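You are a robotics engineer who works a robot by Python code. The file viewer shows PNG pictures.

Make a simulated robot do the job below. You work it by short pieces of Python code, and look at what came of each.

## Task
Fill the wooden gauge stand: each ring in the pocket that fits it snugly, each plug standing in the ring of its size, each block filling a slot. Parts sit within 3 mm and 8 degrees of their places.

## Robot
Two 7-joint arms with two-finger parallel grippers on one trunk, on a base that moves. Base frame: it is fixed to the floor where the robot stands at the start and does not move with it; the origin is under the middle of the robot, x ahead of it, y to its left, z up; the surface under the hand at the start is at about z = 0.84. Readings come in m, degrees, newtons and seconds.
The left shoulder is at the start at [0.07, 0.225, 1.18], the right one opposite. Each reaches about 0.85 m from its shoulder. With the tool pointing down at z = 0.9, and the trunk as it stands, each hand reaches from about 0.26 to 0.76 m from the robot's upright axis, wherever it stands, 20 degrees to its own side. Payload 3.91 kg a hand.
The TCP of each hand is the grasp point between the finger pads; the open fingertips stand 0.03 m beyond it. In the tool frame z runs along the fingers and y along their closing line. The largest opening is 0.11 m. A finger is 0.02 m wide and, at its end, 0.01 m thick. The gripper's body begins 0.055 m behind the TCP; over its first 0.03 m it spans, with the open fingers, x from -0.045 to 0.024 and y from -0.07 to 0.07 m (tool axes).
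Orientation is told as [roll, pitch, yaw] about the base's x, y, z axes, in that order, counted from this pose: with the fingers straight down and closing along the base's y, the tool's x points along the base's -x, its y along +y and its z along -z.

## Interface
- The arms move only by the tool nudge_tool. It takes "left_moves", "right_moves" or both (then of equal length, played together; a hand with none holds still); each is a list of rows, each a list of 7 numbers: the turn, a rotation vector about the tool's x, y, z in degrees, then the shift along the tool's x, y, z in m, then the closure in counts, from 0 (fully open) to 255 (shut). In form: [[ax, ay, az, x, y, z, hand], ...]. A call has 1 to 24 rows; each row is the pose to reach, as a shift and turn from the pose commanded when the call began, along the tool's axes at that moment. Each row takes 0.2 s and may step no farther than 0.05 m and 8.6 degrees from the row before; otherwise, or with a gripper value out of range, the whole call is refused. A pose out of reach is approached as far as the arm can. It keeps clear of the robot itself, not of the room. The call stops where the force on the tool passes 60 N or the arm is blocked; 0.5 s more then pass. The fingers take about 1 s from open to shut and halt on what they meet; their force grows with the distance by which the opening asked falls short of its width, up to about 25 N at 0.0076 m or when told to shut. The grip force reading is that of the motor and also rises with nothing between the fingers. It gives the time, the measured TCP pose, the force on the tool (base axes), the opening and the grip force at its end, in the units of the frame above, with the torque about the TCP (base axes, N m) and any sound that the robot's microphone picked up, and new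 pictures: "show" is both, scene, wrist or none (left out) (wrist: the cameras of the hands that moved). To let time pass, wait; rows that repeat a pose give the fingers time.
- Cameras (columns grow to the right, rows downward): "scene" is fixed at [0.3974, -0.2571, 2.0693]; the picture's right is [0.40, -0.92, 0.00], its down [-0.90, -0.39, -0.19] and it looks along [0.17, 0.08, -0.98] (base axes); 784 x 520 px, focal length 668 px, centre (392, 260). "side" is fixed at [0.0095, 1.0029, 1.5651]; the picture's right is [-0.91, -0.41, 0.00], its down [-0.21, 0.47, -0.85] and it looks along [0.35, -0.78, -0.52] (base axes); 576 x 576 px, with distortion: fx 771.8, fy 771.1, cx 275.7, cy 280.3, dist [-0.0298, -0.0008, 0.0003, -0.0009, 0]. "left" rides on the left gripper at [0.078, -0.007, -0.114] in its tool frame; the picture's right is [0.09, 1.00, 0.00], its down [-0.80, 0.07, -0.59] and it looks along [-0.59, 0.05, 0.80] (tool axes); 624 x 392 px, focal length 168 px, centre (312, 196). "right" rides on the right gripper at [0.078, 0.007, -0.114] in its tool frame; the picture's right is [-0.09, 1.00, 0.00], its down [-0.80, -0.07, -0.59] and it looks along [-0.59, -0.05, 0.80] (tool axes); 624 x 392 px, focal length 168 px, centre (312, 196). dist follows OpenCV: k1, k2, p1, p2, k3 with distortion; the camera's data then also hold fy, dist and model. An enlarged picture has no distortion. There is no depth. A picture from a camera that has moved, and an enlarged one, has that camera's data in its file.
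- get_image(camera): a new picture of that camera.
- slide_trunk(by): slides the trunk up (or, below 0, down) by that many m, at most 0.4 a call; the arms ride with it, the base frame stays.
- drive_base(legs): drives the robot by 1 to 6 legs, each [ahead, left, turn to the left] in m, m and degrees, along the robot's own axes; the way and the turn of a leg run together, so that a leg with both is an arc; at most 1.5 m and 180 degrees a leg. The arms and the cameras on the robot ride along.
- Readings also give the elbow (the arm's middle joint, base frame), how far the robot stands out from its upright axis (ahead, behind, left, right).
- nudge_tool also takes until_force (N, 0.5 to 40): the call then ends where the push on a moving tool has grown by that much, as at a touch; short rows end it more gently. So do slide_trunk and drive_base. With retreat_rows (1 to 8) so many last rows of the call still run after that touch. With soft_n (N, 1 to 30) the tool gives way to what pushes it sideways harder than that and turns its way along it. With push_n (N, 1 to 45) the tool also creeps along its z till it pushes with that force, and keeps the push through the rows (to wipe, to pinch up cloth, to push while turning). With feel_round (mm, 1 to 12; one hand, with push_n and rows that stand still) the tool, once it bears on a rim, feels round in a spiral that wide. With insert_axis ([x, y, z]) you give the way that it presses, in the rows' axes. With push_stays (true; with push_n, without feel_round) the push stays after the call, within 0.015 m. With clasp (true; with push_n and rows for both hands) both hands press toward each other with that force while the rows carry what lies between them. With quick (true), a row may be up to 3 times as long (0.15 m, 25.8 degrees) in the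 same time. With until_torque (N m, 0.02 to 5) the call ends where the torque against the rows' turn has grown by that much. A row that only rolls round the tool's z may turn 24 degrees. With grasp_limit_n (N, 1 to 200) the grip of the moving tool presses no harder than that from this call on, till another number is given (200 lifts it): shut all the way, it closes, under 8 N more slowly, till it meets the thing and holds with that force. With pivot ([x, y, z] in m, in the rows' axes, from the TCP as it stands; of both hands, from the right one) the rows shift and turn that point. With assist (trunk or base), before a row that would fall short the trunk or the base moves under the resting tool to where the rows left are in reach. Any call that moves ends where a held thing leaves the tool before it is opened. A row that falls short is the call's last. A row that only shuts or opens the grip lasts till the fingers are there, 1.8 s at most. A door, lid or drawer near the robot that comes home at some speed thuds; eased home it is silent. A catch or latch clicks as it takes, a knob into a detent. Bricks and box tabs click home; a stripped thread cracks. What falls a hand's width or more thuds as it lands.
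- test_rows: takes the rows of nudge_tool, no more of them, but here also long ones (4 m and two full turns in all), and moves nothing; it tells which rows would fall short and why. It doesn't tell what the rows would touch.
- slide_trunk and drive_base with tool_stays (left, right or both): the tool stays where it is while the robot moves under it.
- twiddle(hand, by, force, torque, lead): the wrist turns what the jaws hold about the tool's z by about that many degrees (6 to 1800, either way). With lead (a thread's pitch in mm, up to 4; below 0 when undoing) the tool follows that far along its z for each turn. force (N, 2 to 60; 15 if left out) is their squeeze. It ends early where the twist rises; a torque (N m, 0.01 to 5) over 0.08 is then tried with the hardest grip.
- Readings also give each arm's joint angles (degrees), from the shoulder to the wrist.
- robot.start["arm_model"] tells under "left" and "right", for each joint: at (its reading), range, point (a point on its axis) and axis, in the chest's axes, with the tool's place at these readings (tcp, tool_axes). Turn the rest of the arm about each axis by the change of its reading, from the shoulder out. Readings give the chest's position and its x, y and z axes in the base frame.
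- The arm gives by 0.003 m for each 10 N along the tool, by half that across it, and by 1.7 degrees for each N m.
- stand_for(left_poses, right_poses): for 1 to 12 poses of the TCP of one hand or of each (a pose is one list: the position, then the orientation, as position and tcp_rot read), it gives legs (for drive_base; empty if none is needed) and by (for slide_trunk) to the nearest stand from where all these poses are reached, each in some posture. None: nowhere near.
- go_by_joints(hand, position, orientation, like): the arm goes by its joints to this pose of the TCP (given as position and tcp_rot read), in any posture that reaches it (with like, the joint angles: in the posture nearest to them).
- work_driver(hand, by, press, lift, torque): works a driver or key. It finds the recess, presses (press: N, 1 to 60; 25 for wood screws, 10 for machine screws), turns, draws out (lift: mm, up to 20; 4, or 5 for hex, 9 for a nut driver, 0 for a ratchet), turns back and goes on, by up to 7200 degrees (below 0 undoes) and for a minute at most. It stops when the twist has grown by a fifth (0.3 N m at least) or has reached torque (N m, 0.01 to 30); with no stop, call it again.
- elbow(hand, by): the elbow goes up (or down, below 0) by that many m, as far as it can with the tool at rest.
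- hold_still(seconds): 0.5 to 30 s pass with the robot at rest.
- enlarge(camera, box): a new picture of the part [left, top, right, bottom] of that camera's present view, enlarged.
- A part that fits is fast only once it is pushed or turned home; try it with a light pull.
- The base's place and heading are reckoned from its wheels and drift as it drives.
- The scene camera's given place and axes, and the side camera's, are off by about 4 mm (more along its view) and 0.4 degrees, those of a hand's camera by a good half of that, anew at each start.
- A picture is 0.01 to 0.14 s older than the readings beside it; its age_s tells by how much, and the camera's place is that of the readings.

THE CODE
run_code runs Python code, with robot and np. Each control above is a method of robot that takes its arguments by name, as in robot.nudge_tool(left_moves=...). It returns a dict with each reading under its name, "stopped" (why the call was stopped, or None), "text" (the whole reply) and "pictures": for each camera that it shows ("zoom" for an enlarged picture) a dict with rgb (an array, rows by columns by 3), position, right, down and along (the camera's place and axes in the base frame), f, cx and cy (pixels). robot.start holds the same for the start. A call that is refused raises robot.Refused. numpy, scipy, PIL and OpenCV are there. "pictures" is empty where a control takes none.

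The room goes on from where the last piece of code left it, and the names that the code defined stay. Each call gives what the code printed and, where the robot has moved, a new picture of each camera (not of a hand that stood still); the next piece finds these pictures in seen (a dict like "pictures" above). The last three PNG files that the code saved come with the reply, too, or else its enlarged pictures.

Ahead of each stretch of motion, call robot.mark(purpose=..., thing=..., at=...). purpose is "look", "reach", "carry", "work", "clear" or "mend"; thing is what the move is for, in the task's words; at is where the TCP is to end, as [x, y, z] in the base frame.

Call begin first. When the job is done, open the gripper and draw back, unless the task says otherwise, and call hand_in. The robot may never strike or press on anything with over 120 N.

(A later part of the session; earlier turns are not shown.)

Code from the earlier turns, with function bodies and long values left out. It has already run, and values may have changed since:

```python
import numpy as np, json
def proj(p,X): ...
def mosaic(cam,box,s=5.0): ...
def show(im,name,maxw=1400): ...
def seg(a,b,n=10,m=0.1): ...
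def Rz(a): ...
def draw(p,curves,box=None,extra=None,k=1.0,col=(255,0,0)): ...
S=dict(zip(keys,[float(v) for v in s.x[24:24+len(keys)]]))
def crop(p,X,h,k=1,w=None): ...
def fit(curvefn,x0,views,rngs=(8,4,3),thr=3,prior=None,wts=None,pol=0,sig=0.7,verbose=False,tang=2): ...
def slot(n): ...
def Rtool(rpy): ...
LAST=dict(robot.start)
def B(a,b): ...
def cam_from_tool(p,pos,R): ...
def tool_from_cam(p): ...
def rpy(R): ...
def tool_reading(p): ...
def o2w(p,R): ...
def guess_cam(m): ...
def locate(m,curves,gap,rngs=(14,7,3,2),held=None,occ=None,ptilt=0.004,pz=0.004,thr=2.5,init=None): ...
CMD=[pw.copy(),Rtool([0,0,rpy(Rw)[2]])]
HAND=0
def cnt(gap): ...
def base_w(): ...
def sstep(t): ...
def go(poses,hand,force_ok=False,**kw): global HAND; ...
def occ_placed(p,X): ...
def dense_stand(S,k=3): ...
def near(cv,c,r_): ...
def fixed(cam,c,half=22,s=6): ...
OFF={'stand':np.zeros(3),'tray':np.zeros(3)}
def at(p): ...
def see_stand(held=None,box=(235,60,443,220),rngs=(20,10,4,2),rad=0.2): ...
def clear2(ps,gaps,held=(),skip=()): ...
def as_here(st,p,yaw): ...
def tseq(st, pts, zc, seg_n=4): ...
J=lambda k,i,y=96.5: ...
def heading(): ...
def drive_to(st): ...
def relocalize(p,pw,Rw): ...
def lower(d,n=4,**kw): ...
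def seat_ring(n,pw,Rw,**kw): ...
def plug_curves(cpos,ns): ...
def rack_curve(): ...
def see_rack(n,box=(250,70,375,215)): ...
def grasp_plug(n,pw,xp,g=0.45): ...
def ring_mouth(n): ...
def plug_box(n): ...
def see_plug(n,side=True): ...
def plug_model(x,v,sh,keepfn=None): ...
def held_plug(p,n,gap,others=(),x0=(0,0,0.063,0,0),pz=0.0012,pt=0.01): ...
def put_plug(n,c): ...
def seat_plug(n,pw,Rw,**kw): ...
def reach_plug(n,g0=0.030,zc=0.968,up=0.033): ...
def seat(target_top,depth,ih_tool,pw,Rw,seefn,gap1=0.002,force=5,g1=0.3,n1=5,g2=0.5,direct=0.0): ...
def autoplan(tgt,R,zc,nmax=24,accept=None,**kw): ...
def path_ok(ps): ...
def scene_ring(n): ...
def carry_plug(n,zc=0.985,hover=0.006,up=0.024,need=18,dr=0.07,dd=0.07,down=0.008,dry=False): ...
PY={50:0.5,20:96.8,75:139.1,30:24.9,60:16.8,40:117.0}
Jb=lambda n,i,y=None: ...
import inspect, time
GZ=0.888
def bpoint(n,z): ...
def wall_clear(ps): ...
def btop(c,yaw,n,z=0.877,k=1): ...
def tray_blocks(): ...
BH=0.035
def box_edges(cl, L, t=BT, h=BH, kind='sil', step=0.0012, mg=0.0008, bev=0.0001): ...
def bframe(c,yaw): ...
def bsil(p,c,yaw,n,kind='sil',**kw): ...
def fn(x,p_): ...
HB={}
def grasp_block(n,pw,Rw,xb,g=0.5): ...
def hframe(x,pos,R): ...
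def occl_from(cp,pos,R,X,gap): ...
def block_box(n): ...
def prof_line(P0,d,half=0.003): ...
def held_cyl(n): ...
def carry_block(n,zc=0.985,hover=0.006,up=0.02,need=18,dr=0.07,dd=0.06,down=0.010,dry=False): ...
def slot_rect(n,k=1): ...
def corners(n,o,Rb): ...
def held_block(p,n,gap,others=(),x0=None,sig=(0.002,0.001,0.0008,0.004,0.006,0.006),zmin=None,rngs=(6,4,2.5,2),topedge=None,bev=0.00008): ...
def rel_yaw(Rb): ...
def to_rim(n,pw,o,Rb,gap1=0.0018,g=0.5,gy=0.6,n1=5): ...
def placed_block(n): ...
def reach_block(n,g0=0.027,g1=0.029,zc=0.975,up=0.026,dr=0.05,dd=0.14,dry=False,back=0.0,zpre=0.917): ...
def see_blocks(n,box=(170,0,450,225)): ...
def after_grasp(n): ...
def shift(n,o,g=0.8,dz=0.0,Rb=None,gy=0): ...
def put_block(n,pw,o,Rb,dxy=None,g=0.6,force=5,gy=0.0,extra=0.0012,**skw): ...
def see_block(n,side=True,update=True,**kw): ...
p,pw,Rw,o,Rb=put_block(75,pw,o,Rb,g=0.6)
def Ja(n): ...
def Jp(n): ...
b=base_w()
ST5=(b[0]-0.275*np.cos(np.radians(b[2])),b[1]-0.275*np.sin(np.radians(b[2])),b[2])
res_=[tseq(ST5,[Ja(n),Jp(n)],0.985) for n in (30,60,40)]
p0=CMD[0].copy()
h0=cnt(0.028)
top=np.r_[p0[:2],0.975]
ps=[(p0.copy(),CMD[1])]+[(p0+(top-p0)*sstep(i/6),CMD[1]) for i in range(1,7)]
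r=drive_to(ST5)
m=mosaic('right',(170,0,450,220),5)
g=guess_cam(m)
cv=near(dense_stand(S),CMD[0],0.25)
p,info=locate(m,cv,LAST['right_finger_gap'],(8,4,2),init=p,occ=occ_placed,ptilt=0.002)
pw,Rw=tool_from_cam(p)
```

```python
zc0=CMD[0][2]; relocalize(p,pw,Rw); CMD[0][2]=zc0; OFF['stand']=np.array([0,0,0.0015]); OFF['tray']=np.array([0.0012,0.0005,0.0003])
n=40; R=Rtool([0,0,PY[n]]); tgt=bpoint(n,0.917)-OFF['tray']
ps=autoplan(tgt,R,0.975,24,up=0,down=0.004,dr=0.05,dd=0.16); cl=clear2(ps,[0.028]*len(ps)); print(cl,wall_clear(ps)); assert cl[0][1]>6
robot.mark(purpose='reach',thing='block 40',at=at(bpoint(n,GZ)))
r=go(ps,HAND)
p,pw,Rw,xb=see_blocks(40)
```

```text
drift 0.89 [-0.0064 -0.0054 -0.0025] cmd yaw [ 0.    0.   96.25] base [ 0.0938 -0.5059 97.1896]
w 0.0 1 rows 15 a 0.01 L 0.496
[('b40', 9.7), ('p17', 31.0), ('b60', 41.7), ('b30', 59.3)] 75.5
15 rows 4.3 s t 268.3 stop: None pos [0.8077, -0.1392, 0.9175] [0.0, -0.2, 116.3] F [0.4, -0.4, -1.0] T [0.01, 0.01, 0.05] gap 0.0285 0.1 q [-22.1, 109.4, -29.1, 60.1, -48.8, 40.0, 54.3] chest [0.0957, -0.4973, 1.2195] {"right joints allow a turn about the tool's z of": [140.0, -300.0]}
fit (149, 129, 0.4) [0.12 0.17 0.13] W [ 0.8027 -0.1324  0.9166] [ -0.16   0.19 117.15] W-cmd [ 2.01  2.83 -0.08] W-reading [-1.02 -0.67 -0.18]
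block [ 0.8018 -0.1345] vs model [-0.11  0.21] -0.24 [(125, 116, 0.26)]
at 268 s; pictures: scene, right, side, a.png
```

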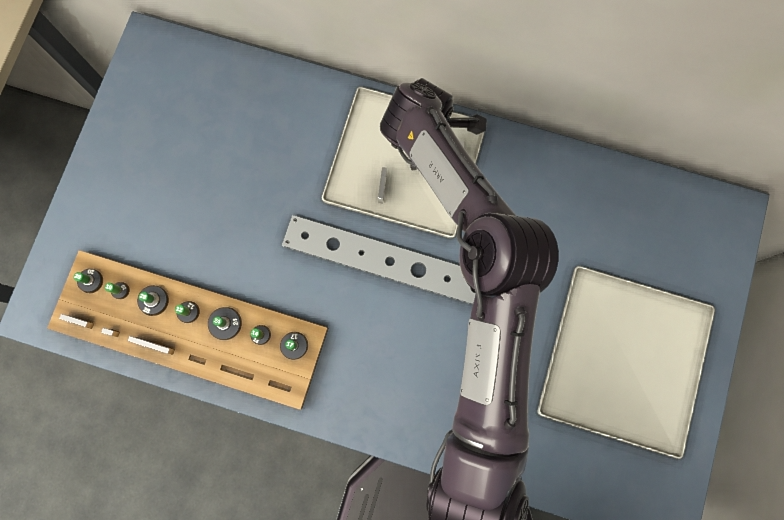

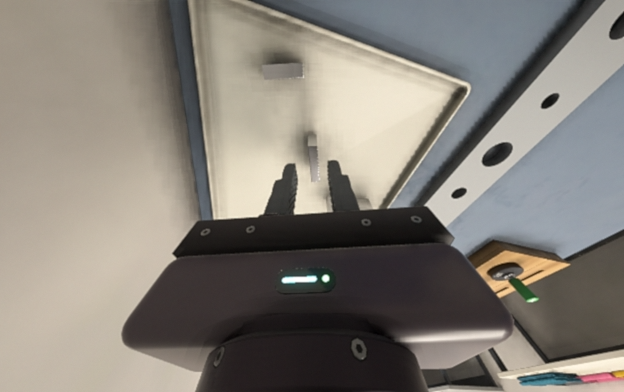

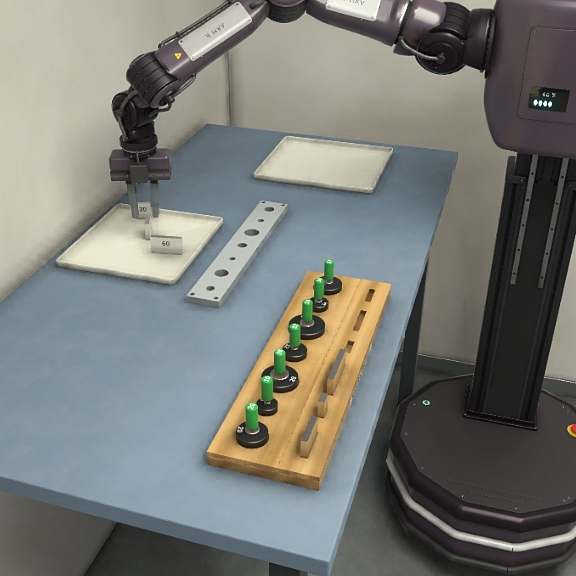

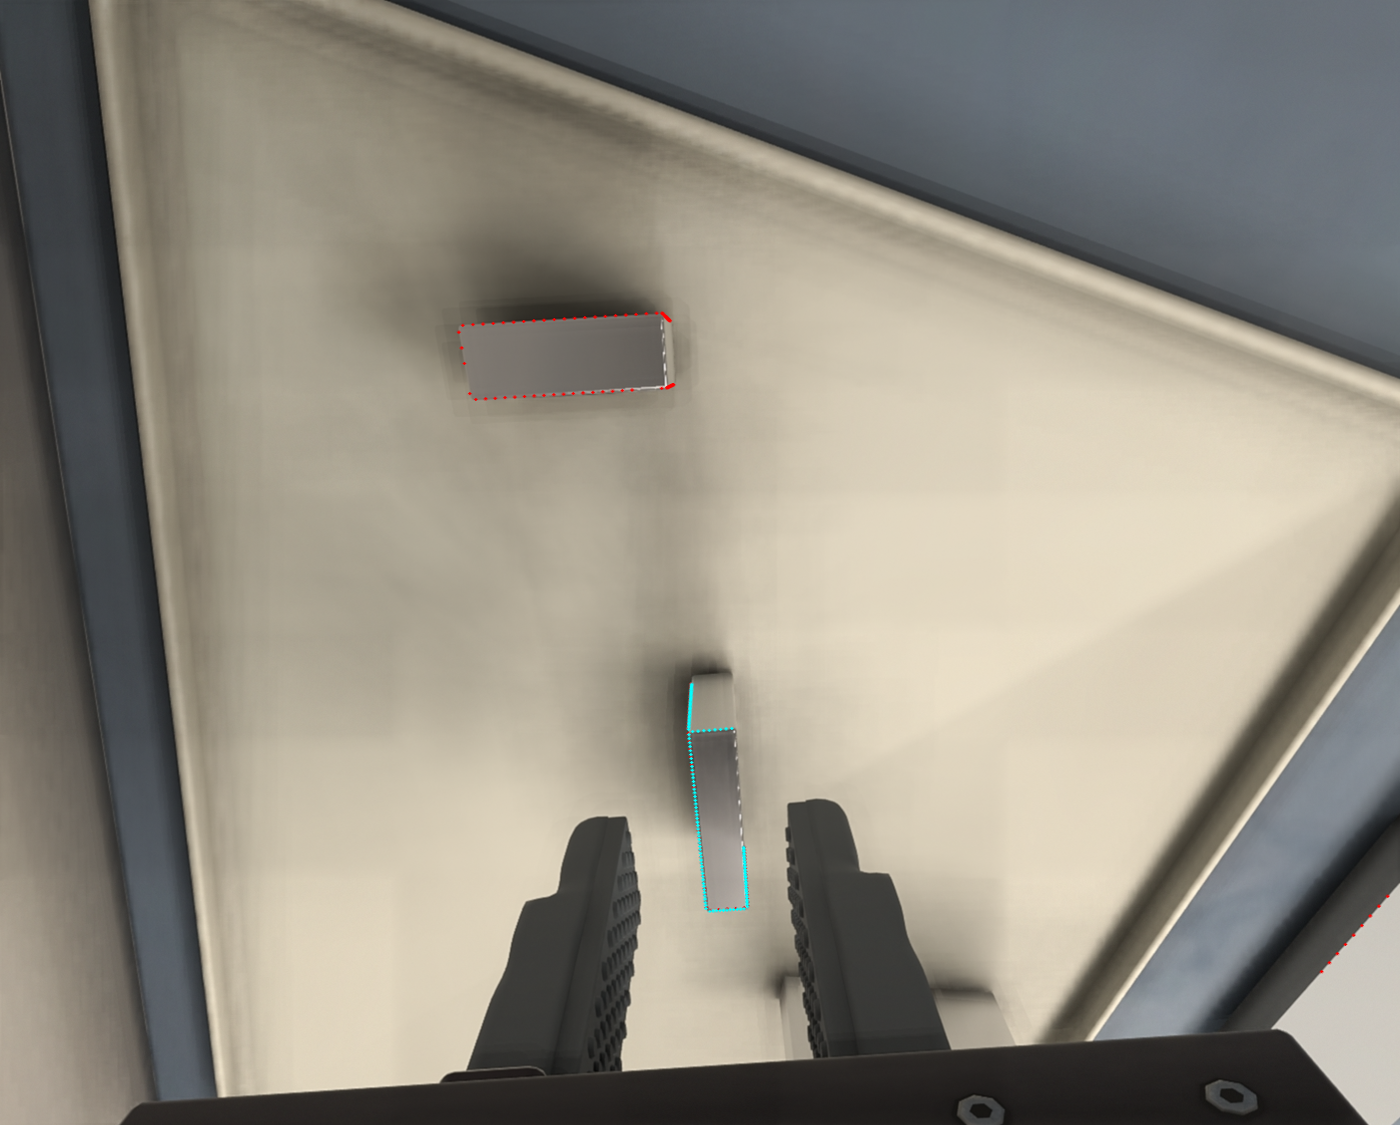

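```python
grasp_block(40,pw,Rw,xb,g=0.55)
pw,Rw=after_grasp(40)
DY=0.1
ps=carry_block(40,hover=0.007,dry=True)
for p_,R_ in ps[-9:]: print(p_,rpy(R_)[2].round(1))
```

```text
[('b40', 5.5), ('b60', 51.1), ('b30', 58.4)] 75.8
5 rows 1.9 s t 270.2 stop: None pos [0.8056, -0.1419, 0.8894] [0.2, 0.0, 115.7] F [1.5, 0.3, 0.9] T [-0.02, -0.04, 0.02] gap 0.0084 24.8 q [-27.7, 106.7, -24.9, 59.0, -46.7, 38.3, 55.6] chest [0.0959, -0.4973, 1.2195] {"right joints allow a turn about the tool's z of": [130.0, -300.0]}
fit (75, 65, 0.25) [0.19 0.15 0.16] W [ 0.8013 -0.1356  0.888 ] [  0.23   0.08 116.94] W-cmd [1.13 0.69 0.04]
expected [-0.8   0.   45.75]
in hand [-0.34 -0.04 45.77] [-0.14  0.   -0.01] [(64, 61, 0.13)]
    20 [('p17', 21.1), ('b60', 33.9), ('r17', 34.4)]
w 0.0 1 rows 20 a 0.0075 L 0.595
[('p17', 21.1), ('b60', 33.9), ('r17', 34.4)] 76.2
[ 0.4806 -0.0935  0.985 ] 102.4
[ 0.4364 -0.0876  0.985 ] 100.3
[ 0.3993 -0.0826  0.985 ] 98.8
[ 0.3696 -0.0787  0.9839] 97.7
[ 0.346  -0.0755  0.9733] 97.0
[ 0.329  -0.0732  0.9535] 96.6
[ 0.3222 -0.0723  0.9335] 96.4
[ 0.3213 -0.0722  0.9197] 96.4
[ 0.3213 -0.0722  0.913 ] 96.4
at 270 s; pictures: scene, right, side, a.png
```

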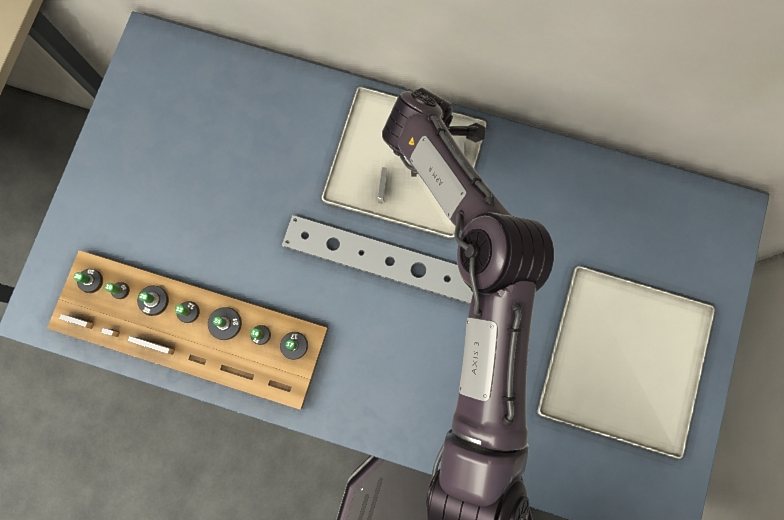

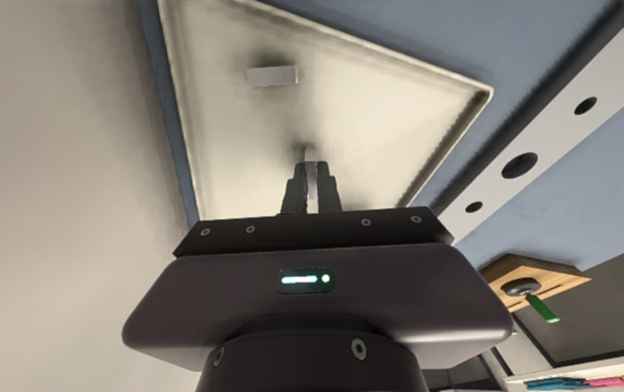

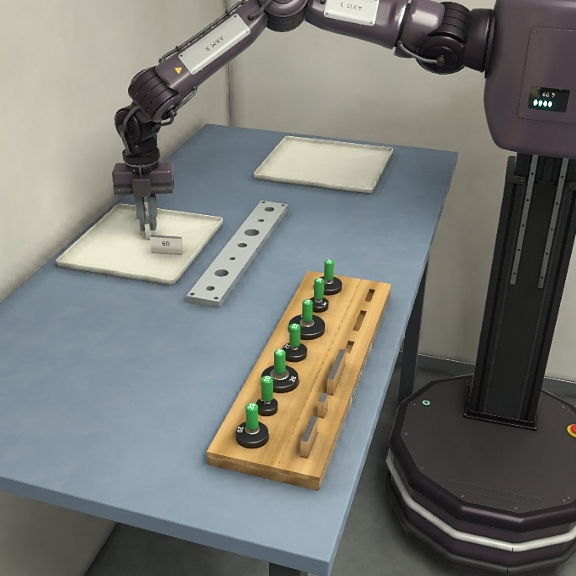

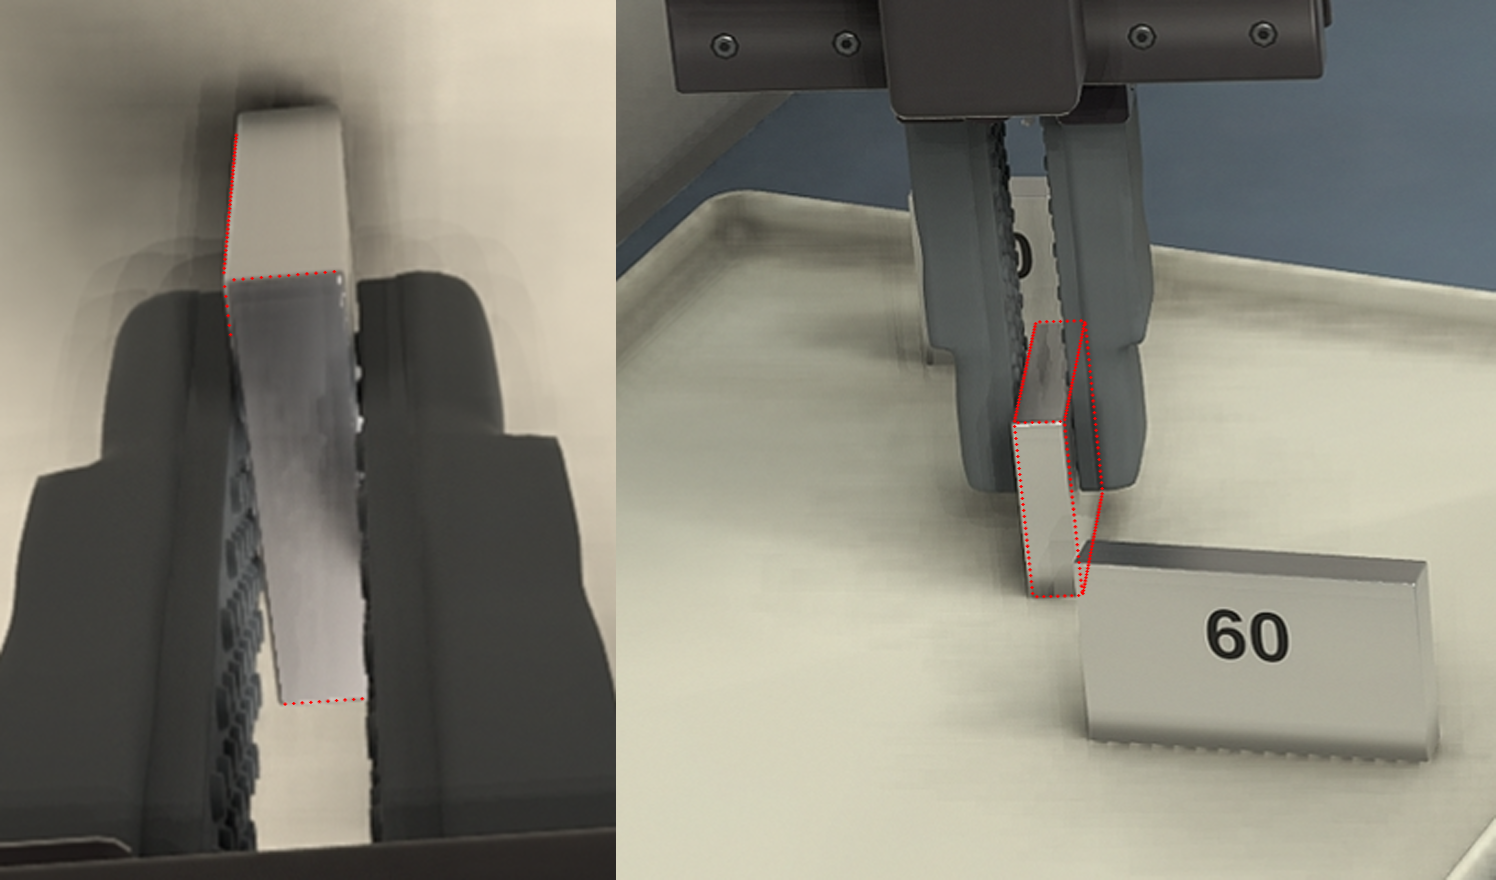

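```python
r=carry_block(40,hover=0.007)
p,pw,Rw,o,Rb=see_block(40); print((corners(40,o,Rb)*1000).round(2))
```

```text
w 0.0 1 rows 20 a 0.0075 L 0.595
[('p17', 21.1), ('b60', 33.9), ('r17', 34.4)] 76.2
20 rows 5.2 s t 275.4 stop: None pos [0.3254, -0.0686, 0.9149] [-0.1, -0.4, 95.6] F [0.4, 0.7, -0.5] T [0.0, 0.03, 0.0] gap 0.0083 25.1 q [-46.3, 132.9, 25.2, 120.9, -50.8, 9.8, 151.5] chest [0.0943, -0.496, 1.2237] {"right joints allow a turn about the tool's z of": [20.0, -330.0]}
fit (104, 104, 0.19) [0.29 0.29 0.26] W [ 0.3204 -0.0698  0.9148] [ 0.12 -0.27 96.48] W-cmd [-0.88  2.34  1.78] W-reading [-0.64  1.43 -0.26]
in hand [-0.79  0.23 46.15] [-0.13 -0.37 -0.86] [(70, 66, 0.18), (110, 107, 0.22)] [0.05 0.02 0.05] [0.06 0.13 0.05]
off across/along/up [-0.96  2.86  6.88] roll/pitch/yaw [-0.25  0.65  0.87]
[[  3.84 -17.07   6.64]
 [ -5.16 -17.2    6.68]
 [  3.24  22.93   7.09]
 [ -5.76  22.79   7.13]]
at 275 s; pictures: scene, right, side, a.png
```

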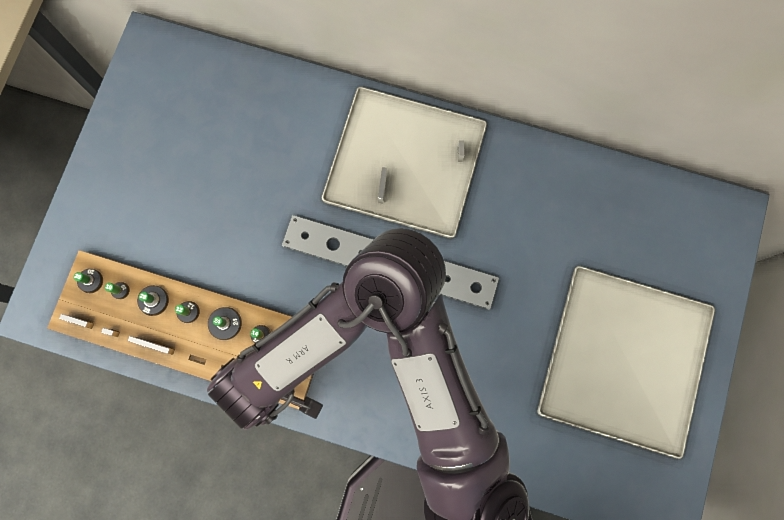

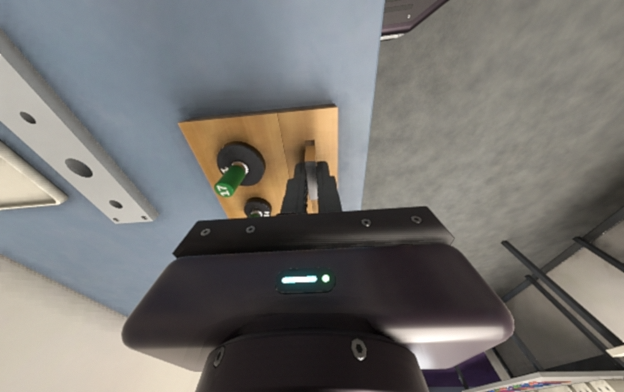

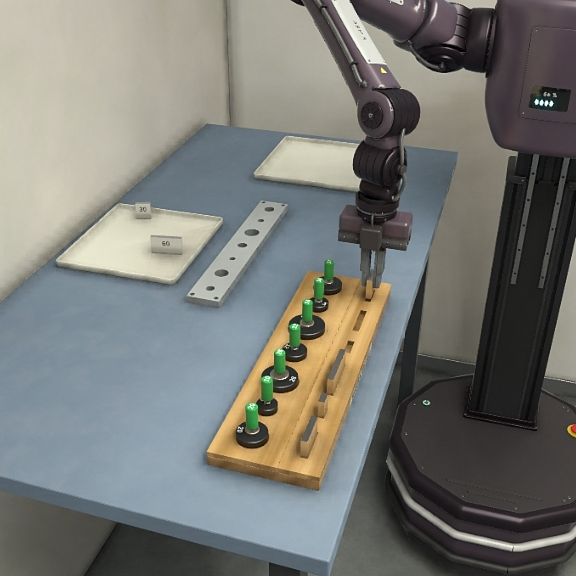

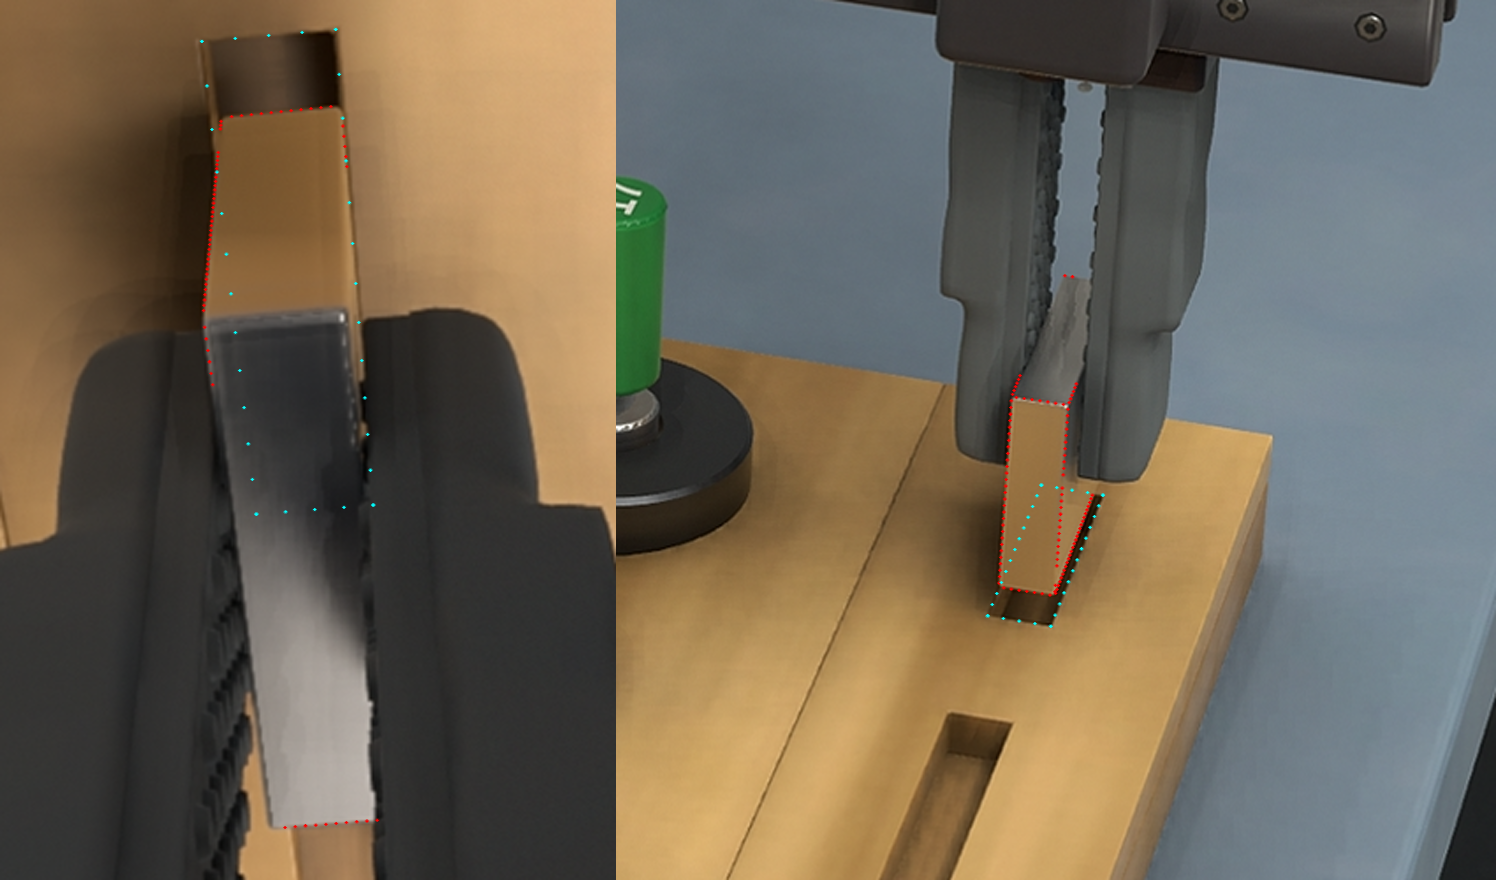

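```python
def side_local(n,pw,Rw):
    sv=fixed('side',slot(n),60); cv=near(dense_stand(S),slot(n),0.10); k=~occl_from(sv['position'],pw,Rw,cv[0],0.009)&~occ_placed(sv,cv[0])
    x,info=fit(lambda x,p_:(cv[0][k]+np.r_[x,0],cv[1][k]),[0,0],[sv],(3,2),thr=3); return (x*1000).round(2),info
print(side_local(40,pw,Rw))
pv,oth=see_block.v
p2,pw2,Rw2=see_stand(block_box(40),box=(150,60,443,225),rad=0.25)
for nm,pp,kw in [('hand only',pv,dict()),('hand only wide',p2,dict()),('joint wide',p2,dict(others=oth)),('joint tight',p2,dict(others=oth,sig=(0.002,0.0001,0.0008,0.001,0.006,0.001)))]:
    x,info,o_,Rb_=held_block(pp,40,0.0083,x0=[-0.0006,0,0.046,0,0,0],**kw)
    print(nm,(x[:3]*1000).round(2),np.degrees(x[3:]).round(2),info,((o_-slot(40))@Rz(S['yaw'])*1000).round(2),round(rel_yaw(Rb_),2))
```

```text
(array([-0.02,  0.04]), [(197, 195, 0.1)])
fit (156, 156, 0.09) [0.29 0.14 0.15] W [ 0.3204 -0.0698  0.9147] [ 0.11 -0.26 96.46] W-cmd [-0.86  2.38  1.7 ] W-reading [-0.62  1.47 -0.34]
hand only [-0.89 -0.06 46.53] [-0.21  0.12 -0.09] [(71, 67, 0.18)] [-0.67  2.96  6.51] 0.09
hand only wide [-0.9  -0.06 46.57] [-0.2   0.14 -0.08] [(71, 66, 0.18)] [-0.63  3.    6.39] 0.06
joint wide [-0.78  0.26 46.11] [-0.14 -0.46 -0.89] [(71, 65, 0.27), (111, 107, 0.23)] [-0.95  2.88  6.85] 0.87
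joint tight [-0.73  0.2  46.11] [-0.07 -0.53 -0.47] [(72, 58, 0.61), (115, 104, 0.55)] [-0.9   2.83  6.85] 0.45
at 275 s; pictures: 1522_zoom.png, 1523_zoom.png, 1524_zoom.png
```

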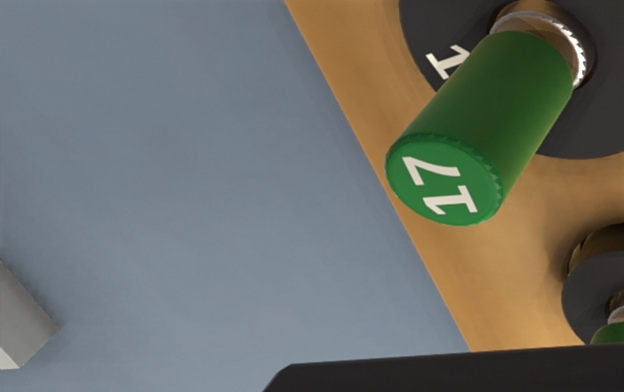

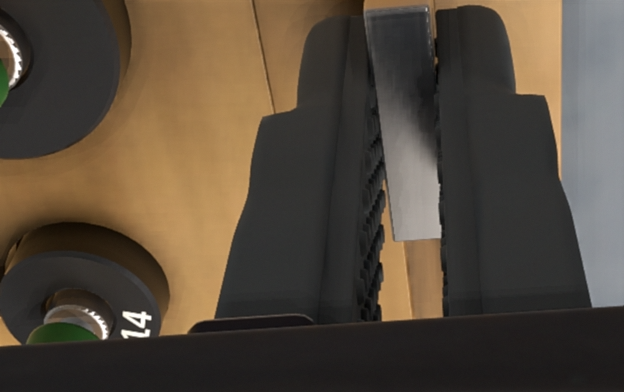

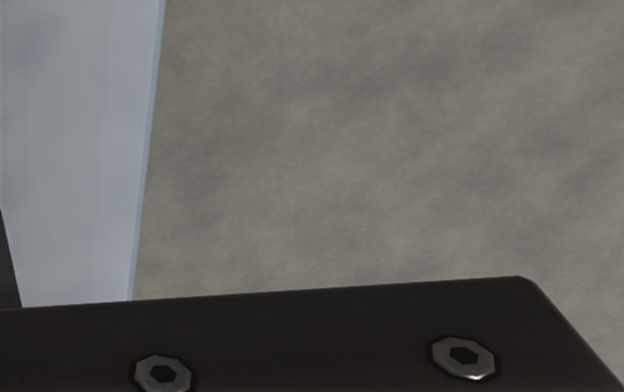

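```python
ims=[]
sv=fixed('side',o+[0,0,0.016],30)
for kw in [dict(),dict(others=(sv,))]:
    x,info,o_,Rb_=held_block(p2,40,0.0083,x0=[-0.0006,0,0.046,0,0,0],**kw); print((x[:3]*1000).round(2),np.degrees(x[3:]).round(2),info)
    q=crop(p2,o_+Rb_@[-0.014,0,0.035],55,6,45); Xs,Ts=box_edges((q['position']-o_)@Rb_,0.04,kind='all',bev=0,step=0.002,mg=0)
    q2=crop(sv,o_+Rb_@[-0.015,0,0.017],83,4,60); Xs2,Ts=box_edges((q2['position']-o_)@Rb_,0.04,kind='all',bev=0,step=0.002,mg=0)
    ims.append(np.hstack([draw(q,[(Xs@Rb_.T+o_,0)],[0,0,540,660]),draw(q2,[(Xs2@Rb_.T+o_,0)],[0,0,480,660],extra=proj(q2,slot_rect(40)[0]))]))
show(np.vstack(ims),'a',1500)
```

```text
[-0.9  -0.06 46.57] [-0.2   0.14 -0.08] [(71, 66, 0.18)]
[-0.77  0.25 46.09] [-0.13 -0.51 -0.87] [(71, 63, 0.26), (113, 105, 0.22)]
at 275 s; pictures: a.png
```

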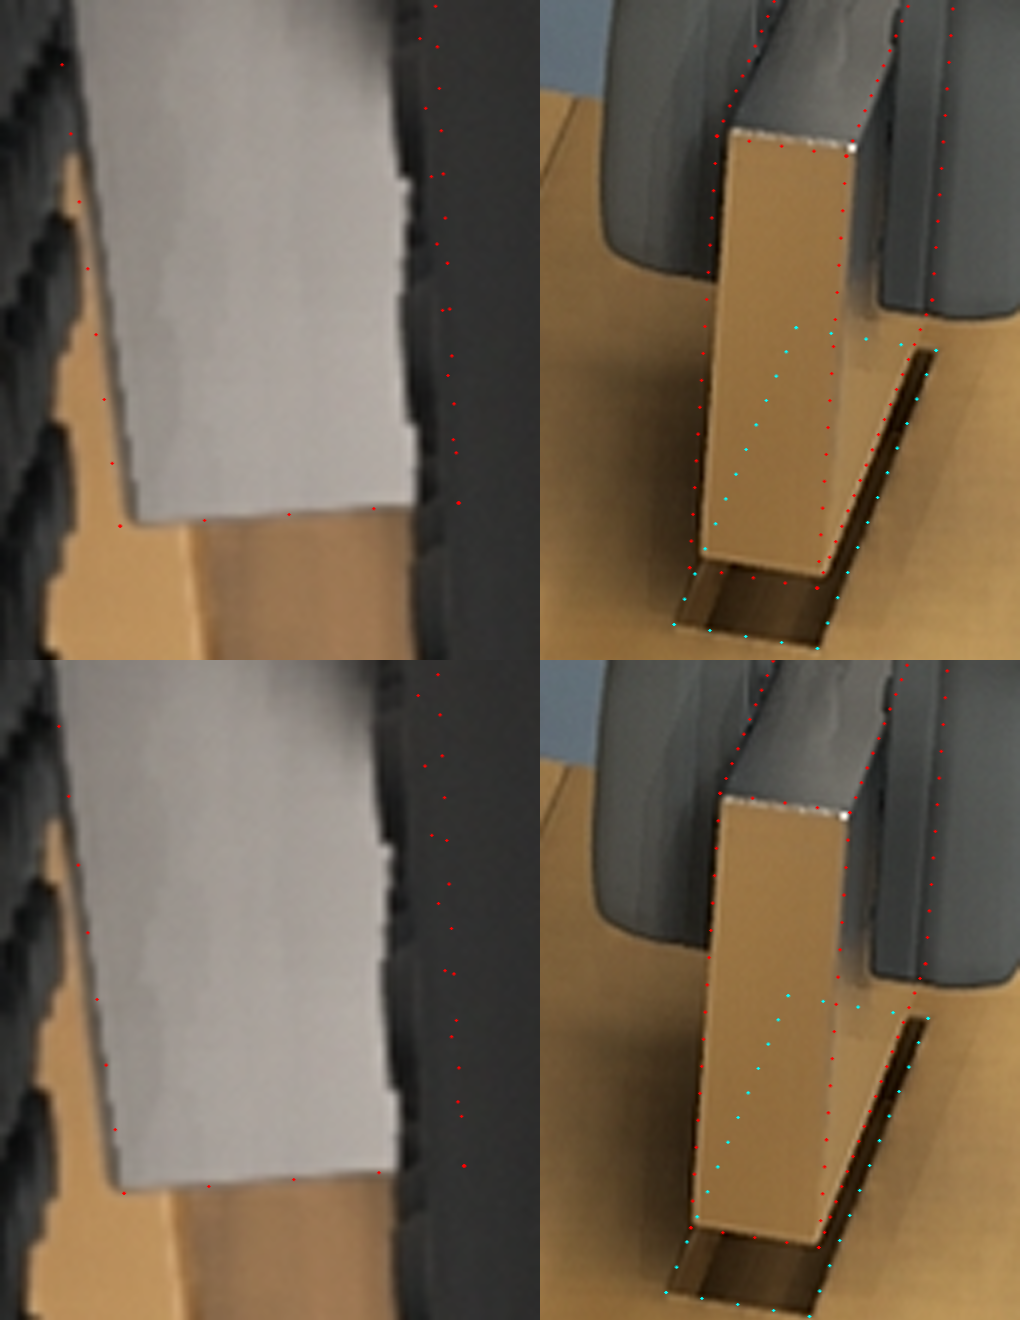

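```python
def held_block(p,n,gap,others=(),x0=None,sig=(0.002,0.001,0.0008,0.004,0.006,0.006),zmin=None,rngs=(6,4,2.5,2),topedge=None,bev=0.00004):
    pos,R=tool_from_cam(p); x0=np.array(HB[n] if x0 is None else x0,float); o,Rb=hframe(x0,pos,R); LC={}; L=n/1000
    for v in(p,*others):
        cl=(v['position']-o)@Rb; X,T=box_edges(cl,L,bev=bev,kind='sil' if v is p else 'all',step=0.0008 if v is p else 0.0012)
        if v is p and topedge is not None:
            X2,T2=seg((L/2-topedge,-0.0037,BH),(L/2-topedge,0.0037,BH),12,0.0); X=np.r_[X,X2]; T=np.r_[T,T2]
        Xw=X@Rb.T+o; k=~occl_from(v['position'],pos,R,Xw,gap+(0.001 if v is p else 0))&~occ_placed(v,Xw)
        if v is p: k&=~((np.abs(X[:,0]+x0[0]+0.008)<0.022)&(np.abs(X[:,1])>0.004)&(X[:,0]<L/2-0.0006)&~((X[:,1]>0)&(X[:,0]+x0[0]<-0.011)))
        if zmin is not None: k&=Xw[:,2]>zmin
        LC[id(v)]=(X[k],T[k])
    def fn(x,p_): o,Rb=hframe(x,pos,R); X,T=LC[id(p_)]; return X@Rb.T+o,T@Rb.T
    x,info=fit(fn,x0,[p,*others],rngs,thr=2,prior=lambda x:(x-x0)/np.array(sig))
    held_block.curves=[(fn(x,v)[0][ob[0]],0) for v,ob in zip((p,*others),fit.ob)]; o,Rb=hframe(x,pos,R)
    return x,info,o,Rb
for kw in [dict(),dict(others=(sv,))]:
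    x,info,o_,Rb_=held_block(p2,40,0.0083,x0=[-0.0006,0,0.046,0,0,0],**kw); print((x[:3]*1000).round(2),np.degrees(x[3:]).round(2),info)
HB[40]=np.array([-0.00078,0.00018,0.0461,-0.002,-0.004,-0.008]); pw,Rw=pw2,Rw2; o,Rb=hframe(HB[40],pw,Rw)
r=to_rim(40,pw,o,Rb,gap1=0.0018,g=0.75,gy=0.8,n1=6)
def see_stand(held=None,box=(235,60,443,220),rngs=(20,10,4,2),rad=0.25):
    m=mosaic('right',(150,box[1],443,225),6); g=cam_from_tool(m,*o2w(*tool_reading(m))); gap=LAST['right_finger_gap']
    cv=near(dense_stand(S),CMD[0],rad)
    p,info=locate(m,cv,gap,rngs,init=g,held=held,occ=occ_placed,ptilt=0.002); see_stand.cv=(cv[0][locate.ok],0)
    pw,Rw=tool_from_cam(p); print('fit',info,(locate.sd[:3]*1000).round(2),'W',pw,rpy(Rw).round(2),'W-cmd',((pw-CMD[0])*1000).round(2),'W-reading',((pw-o2w(*tool_reading(m))[0])*1000).round(2))
    return p,pw,Rw
p,pw,Rw,o,Rb=see_block(40); print((corners(40,o,Rb)*1000).round(2))
```

```text
[-0.91  0.18 46.62] [-0.18  0.2  -0.86] [(81, 78, 0.14)]
[-0.77  0.25 46.08] [-0.14 -0.51 -0.86] [(81, 75, 0.22), (113, 105, 0.23)]
step [ 0.98 -2.17 -4.82]
6 rows 1.4 s t 276.8 stop: None pos [0.3273, -0.0722, 0.9103] [0.1, -0.3, 95.0] F [0.2, 0.0, -1.4] T [0.0, 0.0, 0.01] gap 0.0083 24.9 q [-46.9, 132.5, 24.8, 121.2, -50.4, 8.9, 151.8] chest [0.0944, -0.4961, 1.2237] {"right joints allow a turn about the tool's z of": [20.0, -330.0]}
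fit (137, 137, 0.07) [0.37 0.16 0.2 ] W [ 0.3219 -0.0727  0.9096] [ 0.1  -0.28 95.98] W-cmd [-0.38  1.62  1.43] W-reading [-0.36  0.37 -0.89]
in hand [-0.78 -0.02 46.04] [-0.01 -0.57 -0.2 ] [(79, 74, 0.19), (113, 105, 0.26)] [0.05 0.02 0.05] [0.06 0.14 0.05]
off across/along/up [ 0.45 -0.17  1.82] roll/pitch/yaw [-0.11  0.85 -0.3 ]
[[  4.85 -20.19   1.52]
 [ -4.15 -20.15   1.54]
 [  5.06  19.8    2.11]
 [ -3.94  19.85   2.13]]
at 277 s; pictures: scene, right, side, a.png
```

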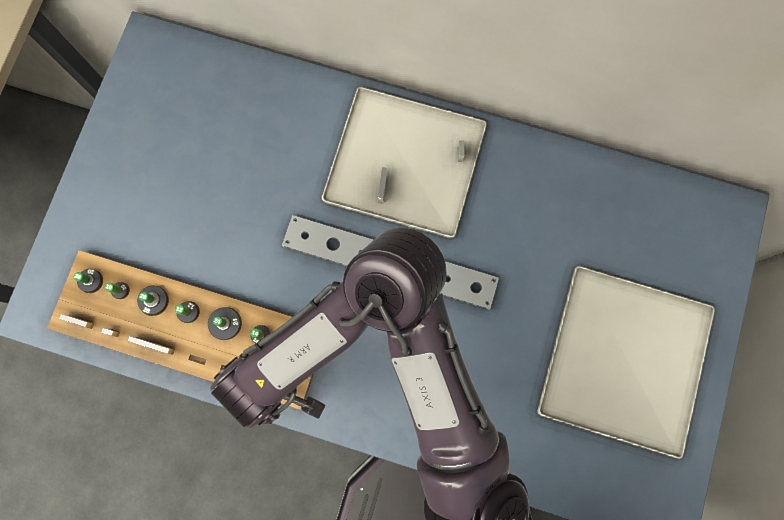

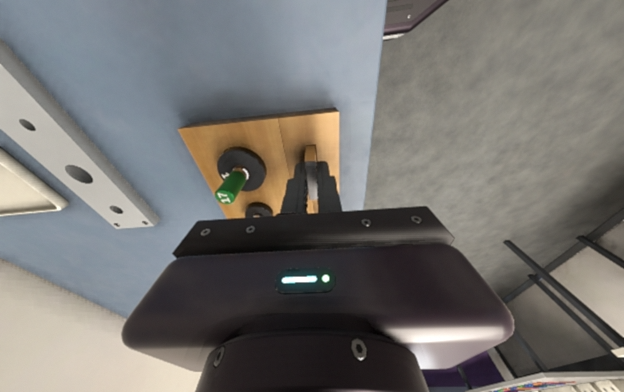

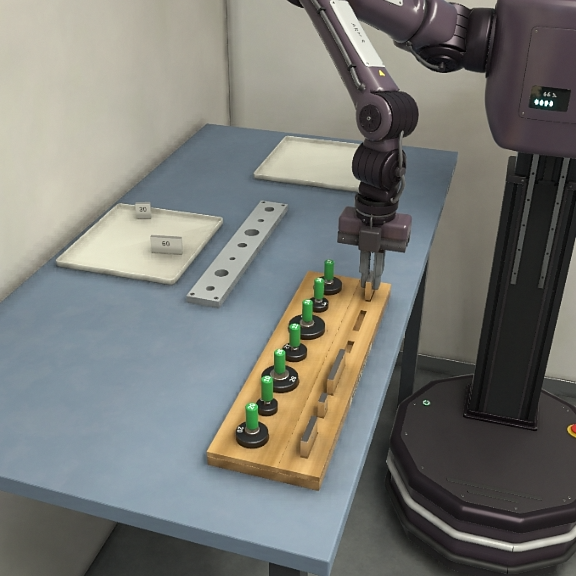

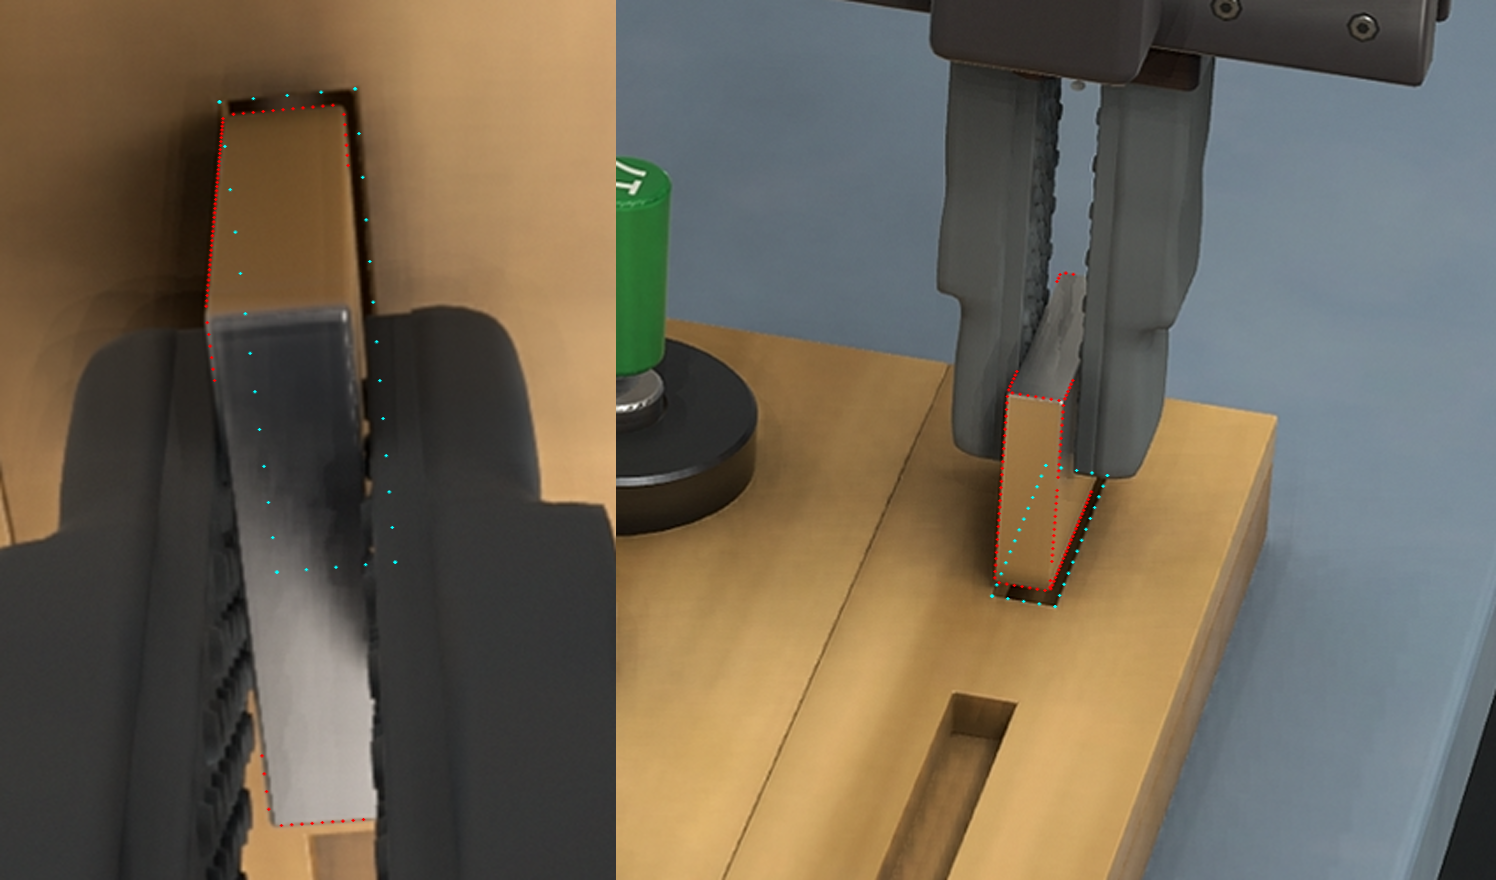

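```python
p,pw,Rw,o,Rb=put_block(40,pw,o,Rb,g=0.6,gy=0.5)
```

```text
step [-0.28  0.07 -9.82]
5 rows 1.7 s t 278.5 stop: stopped in row 5 (right hand): the force on the tool changed by as much as was asked; the commanded pose now lies on the row's line, as far along as the tool got pos [0.3269, -0.0706, 0.9015] [0.1, -0.2, 95.0] F [1.3, -0.6, -0.7] T [-0.05, -0.02, 0.0] gap 0.0083 25.5 q [-48.8, 133.0, 24.9, 120.4, -49.4, 7.9, 151.8] chest [0.0943, -0.496, 1.2237] {"right joints allow a turn about the tool's z of": [20.0, -330.0], 'stopped in row 5 (right hand)': "the force on the tool changed by as much as was asked; the commanded pose now lies on the row's line, as far along as the tool got"}
fit (132, 132, 0.11) [0.35 0.16 0.21] W [ 0.3209 -0.0726  0.8997] [-0.03 -0.13 95.97] W-cmd [-1.07  1.7   2.48] W-reading [-0.26  0.6  -0.52]
in hand [-0.58 -0.03 45.92] [-0.03 -0.54 -0.12] [(51, 36, 0.43), (66, 65, 0.25)] [0.08 0.05 0.06] [0.11 0.14 0.06]
off across/along/up [-0.37 -0.23 -8.03] roll/pitch/yaw [ 0.    0.67 -0.39]
at 278 s; pictures: scene, right, side, a.png
```

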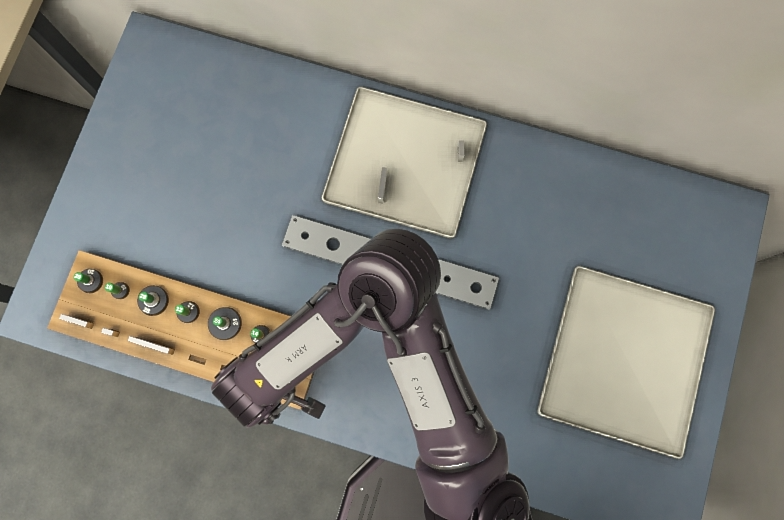

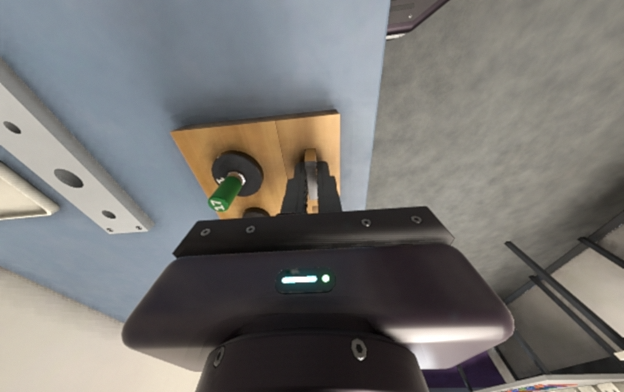

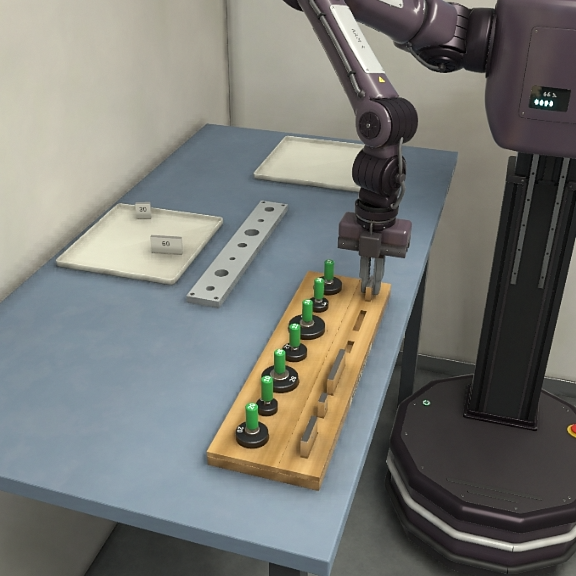

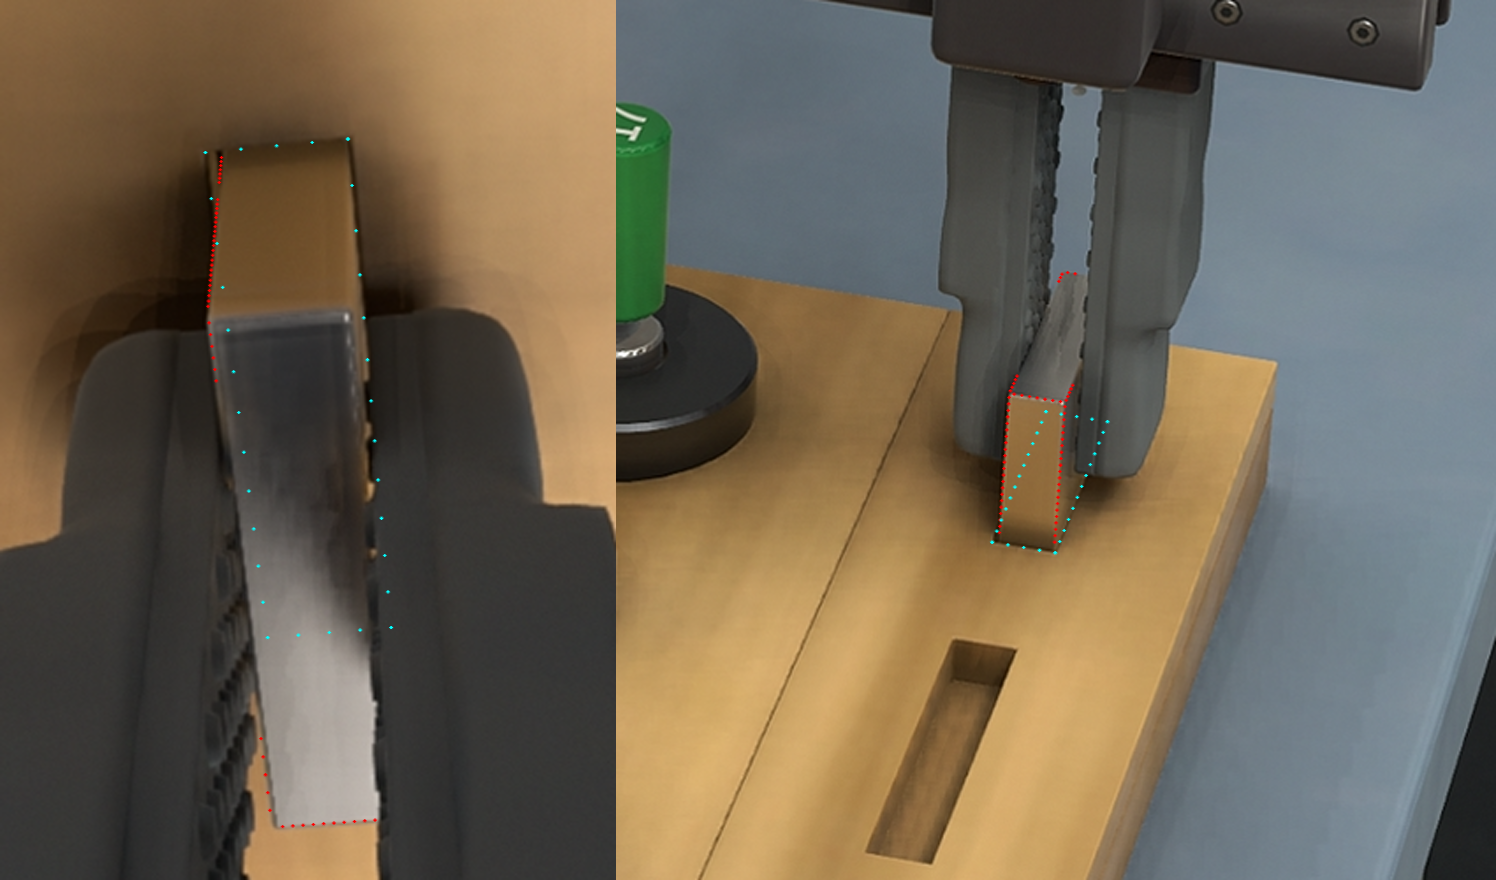

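```python
placed_block(40); OFF['stand']=np.array([-0.0008,0.0016,0.0014]); OFF['tray']=np.array([0.0013,0.0014,0.0])
r=reach_block(60,g1=0.028,dd=0.14)
p,pw,Rw,xb=see_blocks(60)
```

```text
w 0.0 1 rows 18 a 0.01 L 0.487
[('s40', 6.6), ('b60', 10.0), ('p17', 20.4), ('r17', 21.7)] wall 165.0
19 rows 4.7 s t 283.2 stop: None pos [0.7376, -0.092, 0.9171] [0.1, 0.2, 15.7] F [0.3, -0.9, 0.1] T [0.0, 0.0, 0.0] gap 0.0275 0.1 q [-18.7, 102.9, -10.6, 67.1, -66.5, 22.8, 153.3] chest [0.096, -0.4967, 1.2231] {"right joints allow a turn about the tool's z of": [20.0, -360.0]}
fit (148, 130, 0.17) [0.28 0.19 0.12] W [ 0.7325 -0.0874  0.9156] [-0.2   0.16 16.69] W-cmd [ 2.5   2.08 -1.38] W-reading [ 0.56  0.59 -1.19]
block [ 0.7313 -0.0881] vs model [ 0.07 -0.02] -0.36 [(164, 126, 0.3)]
at 283 s; pictures: scene, right, side, a.png
```

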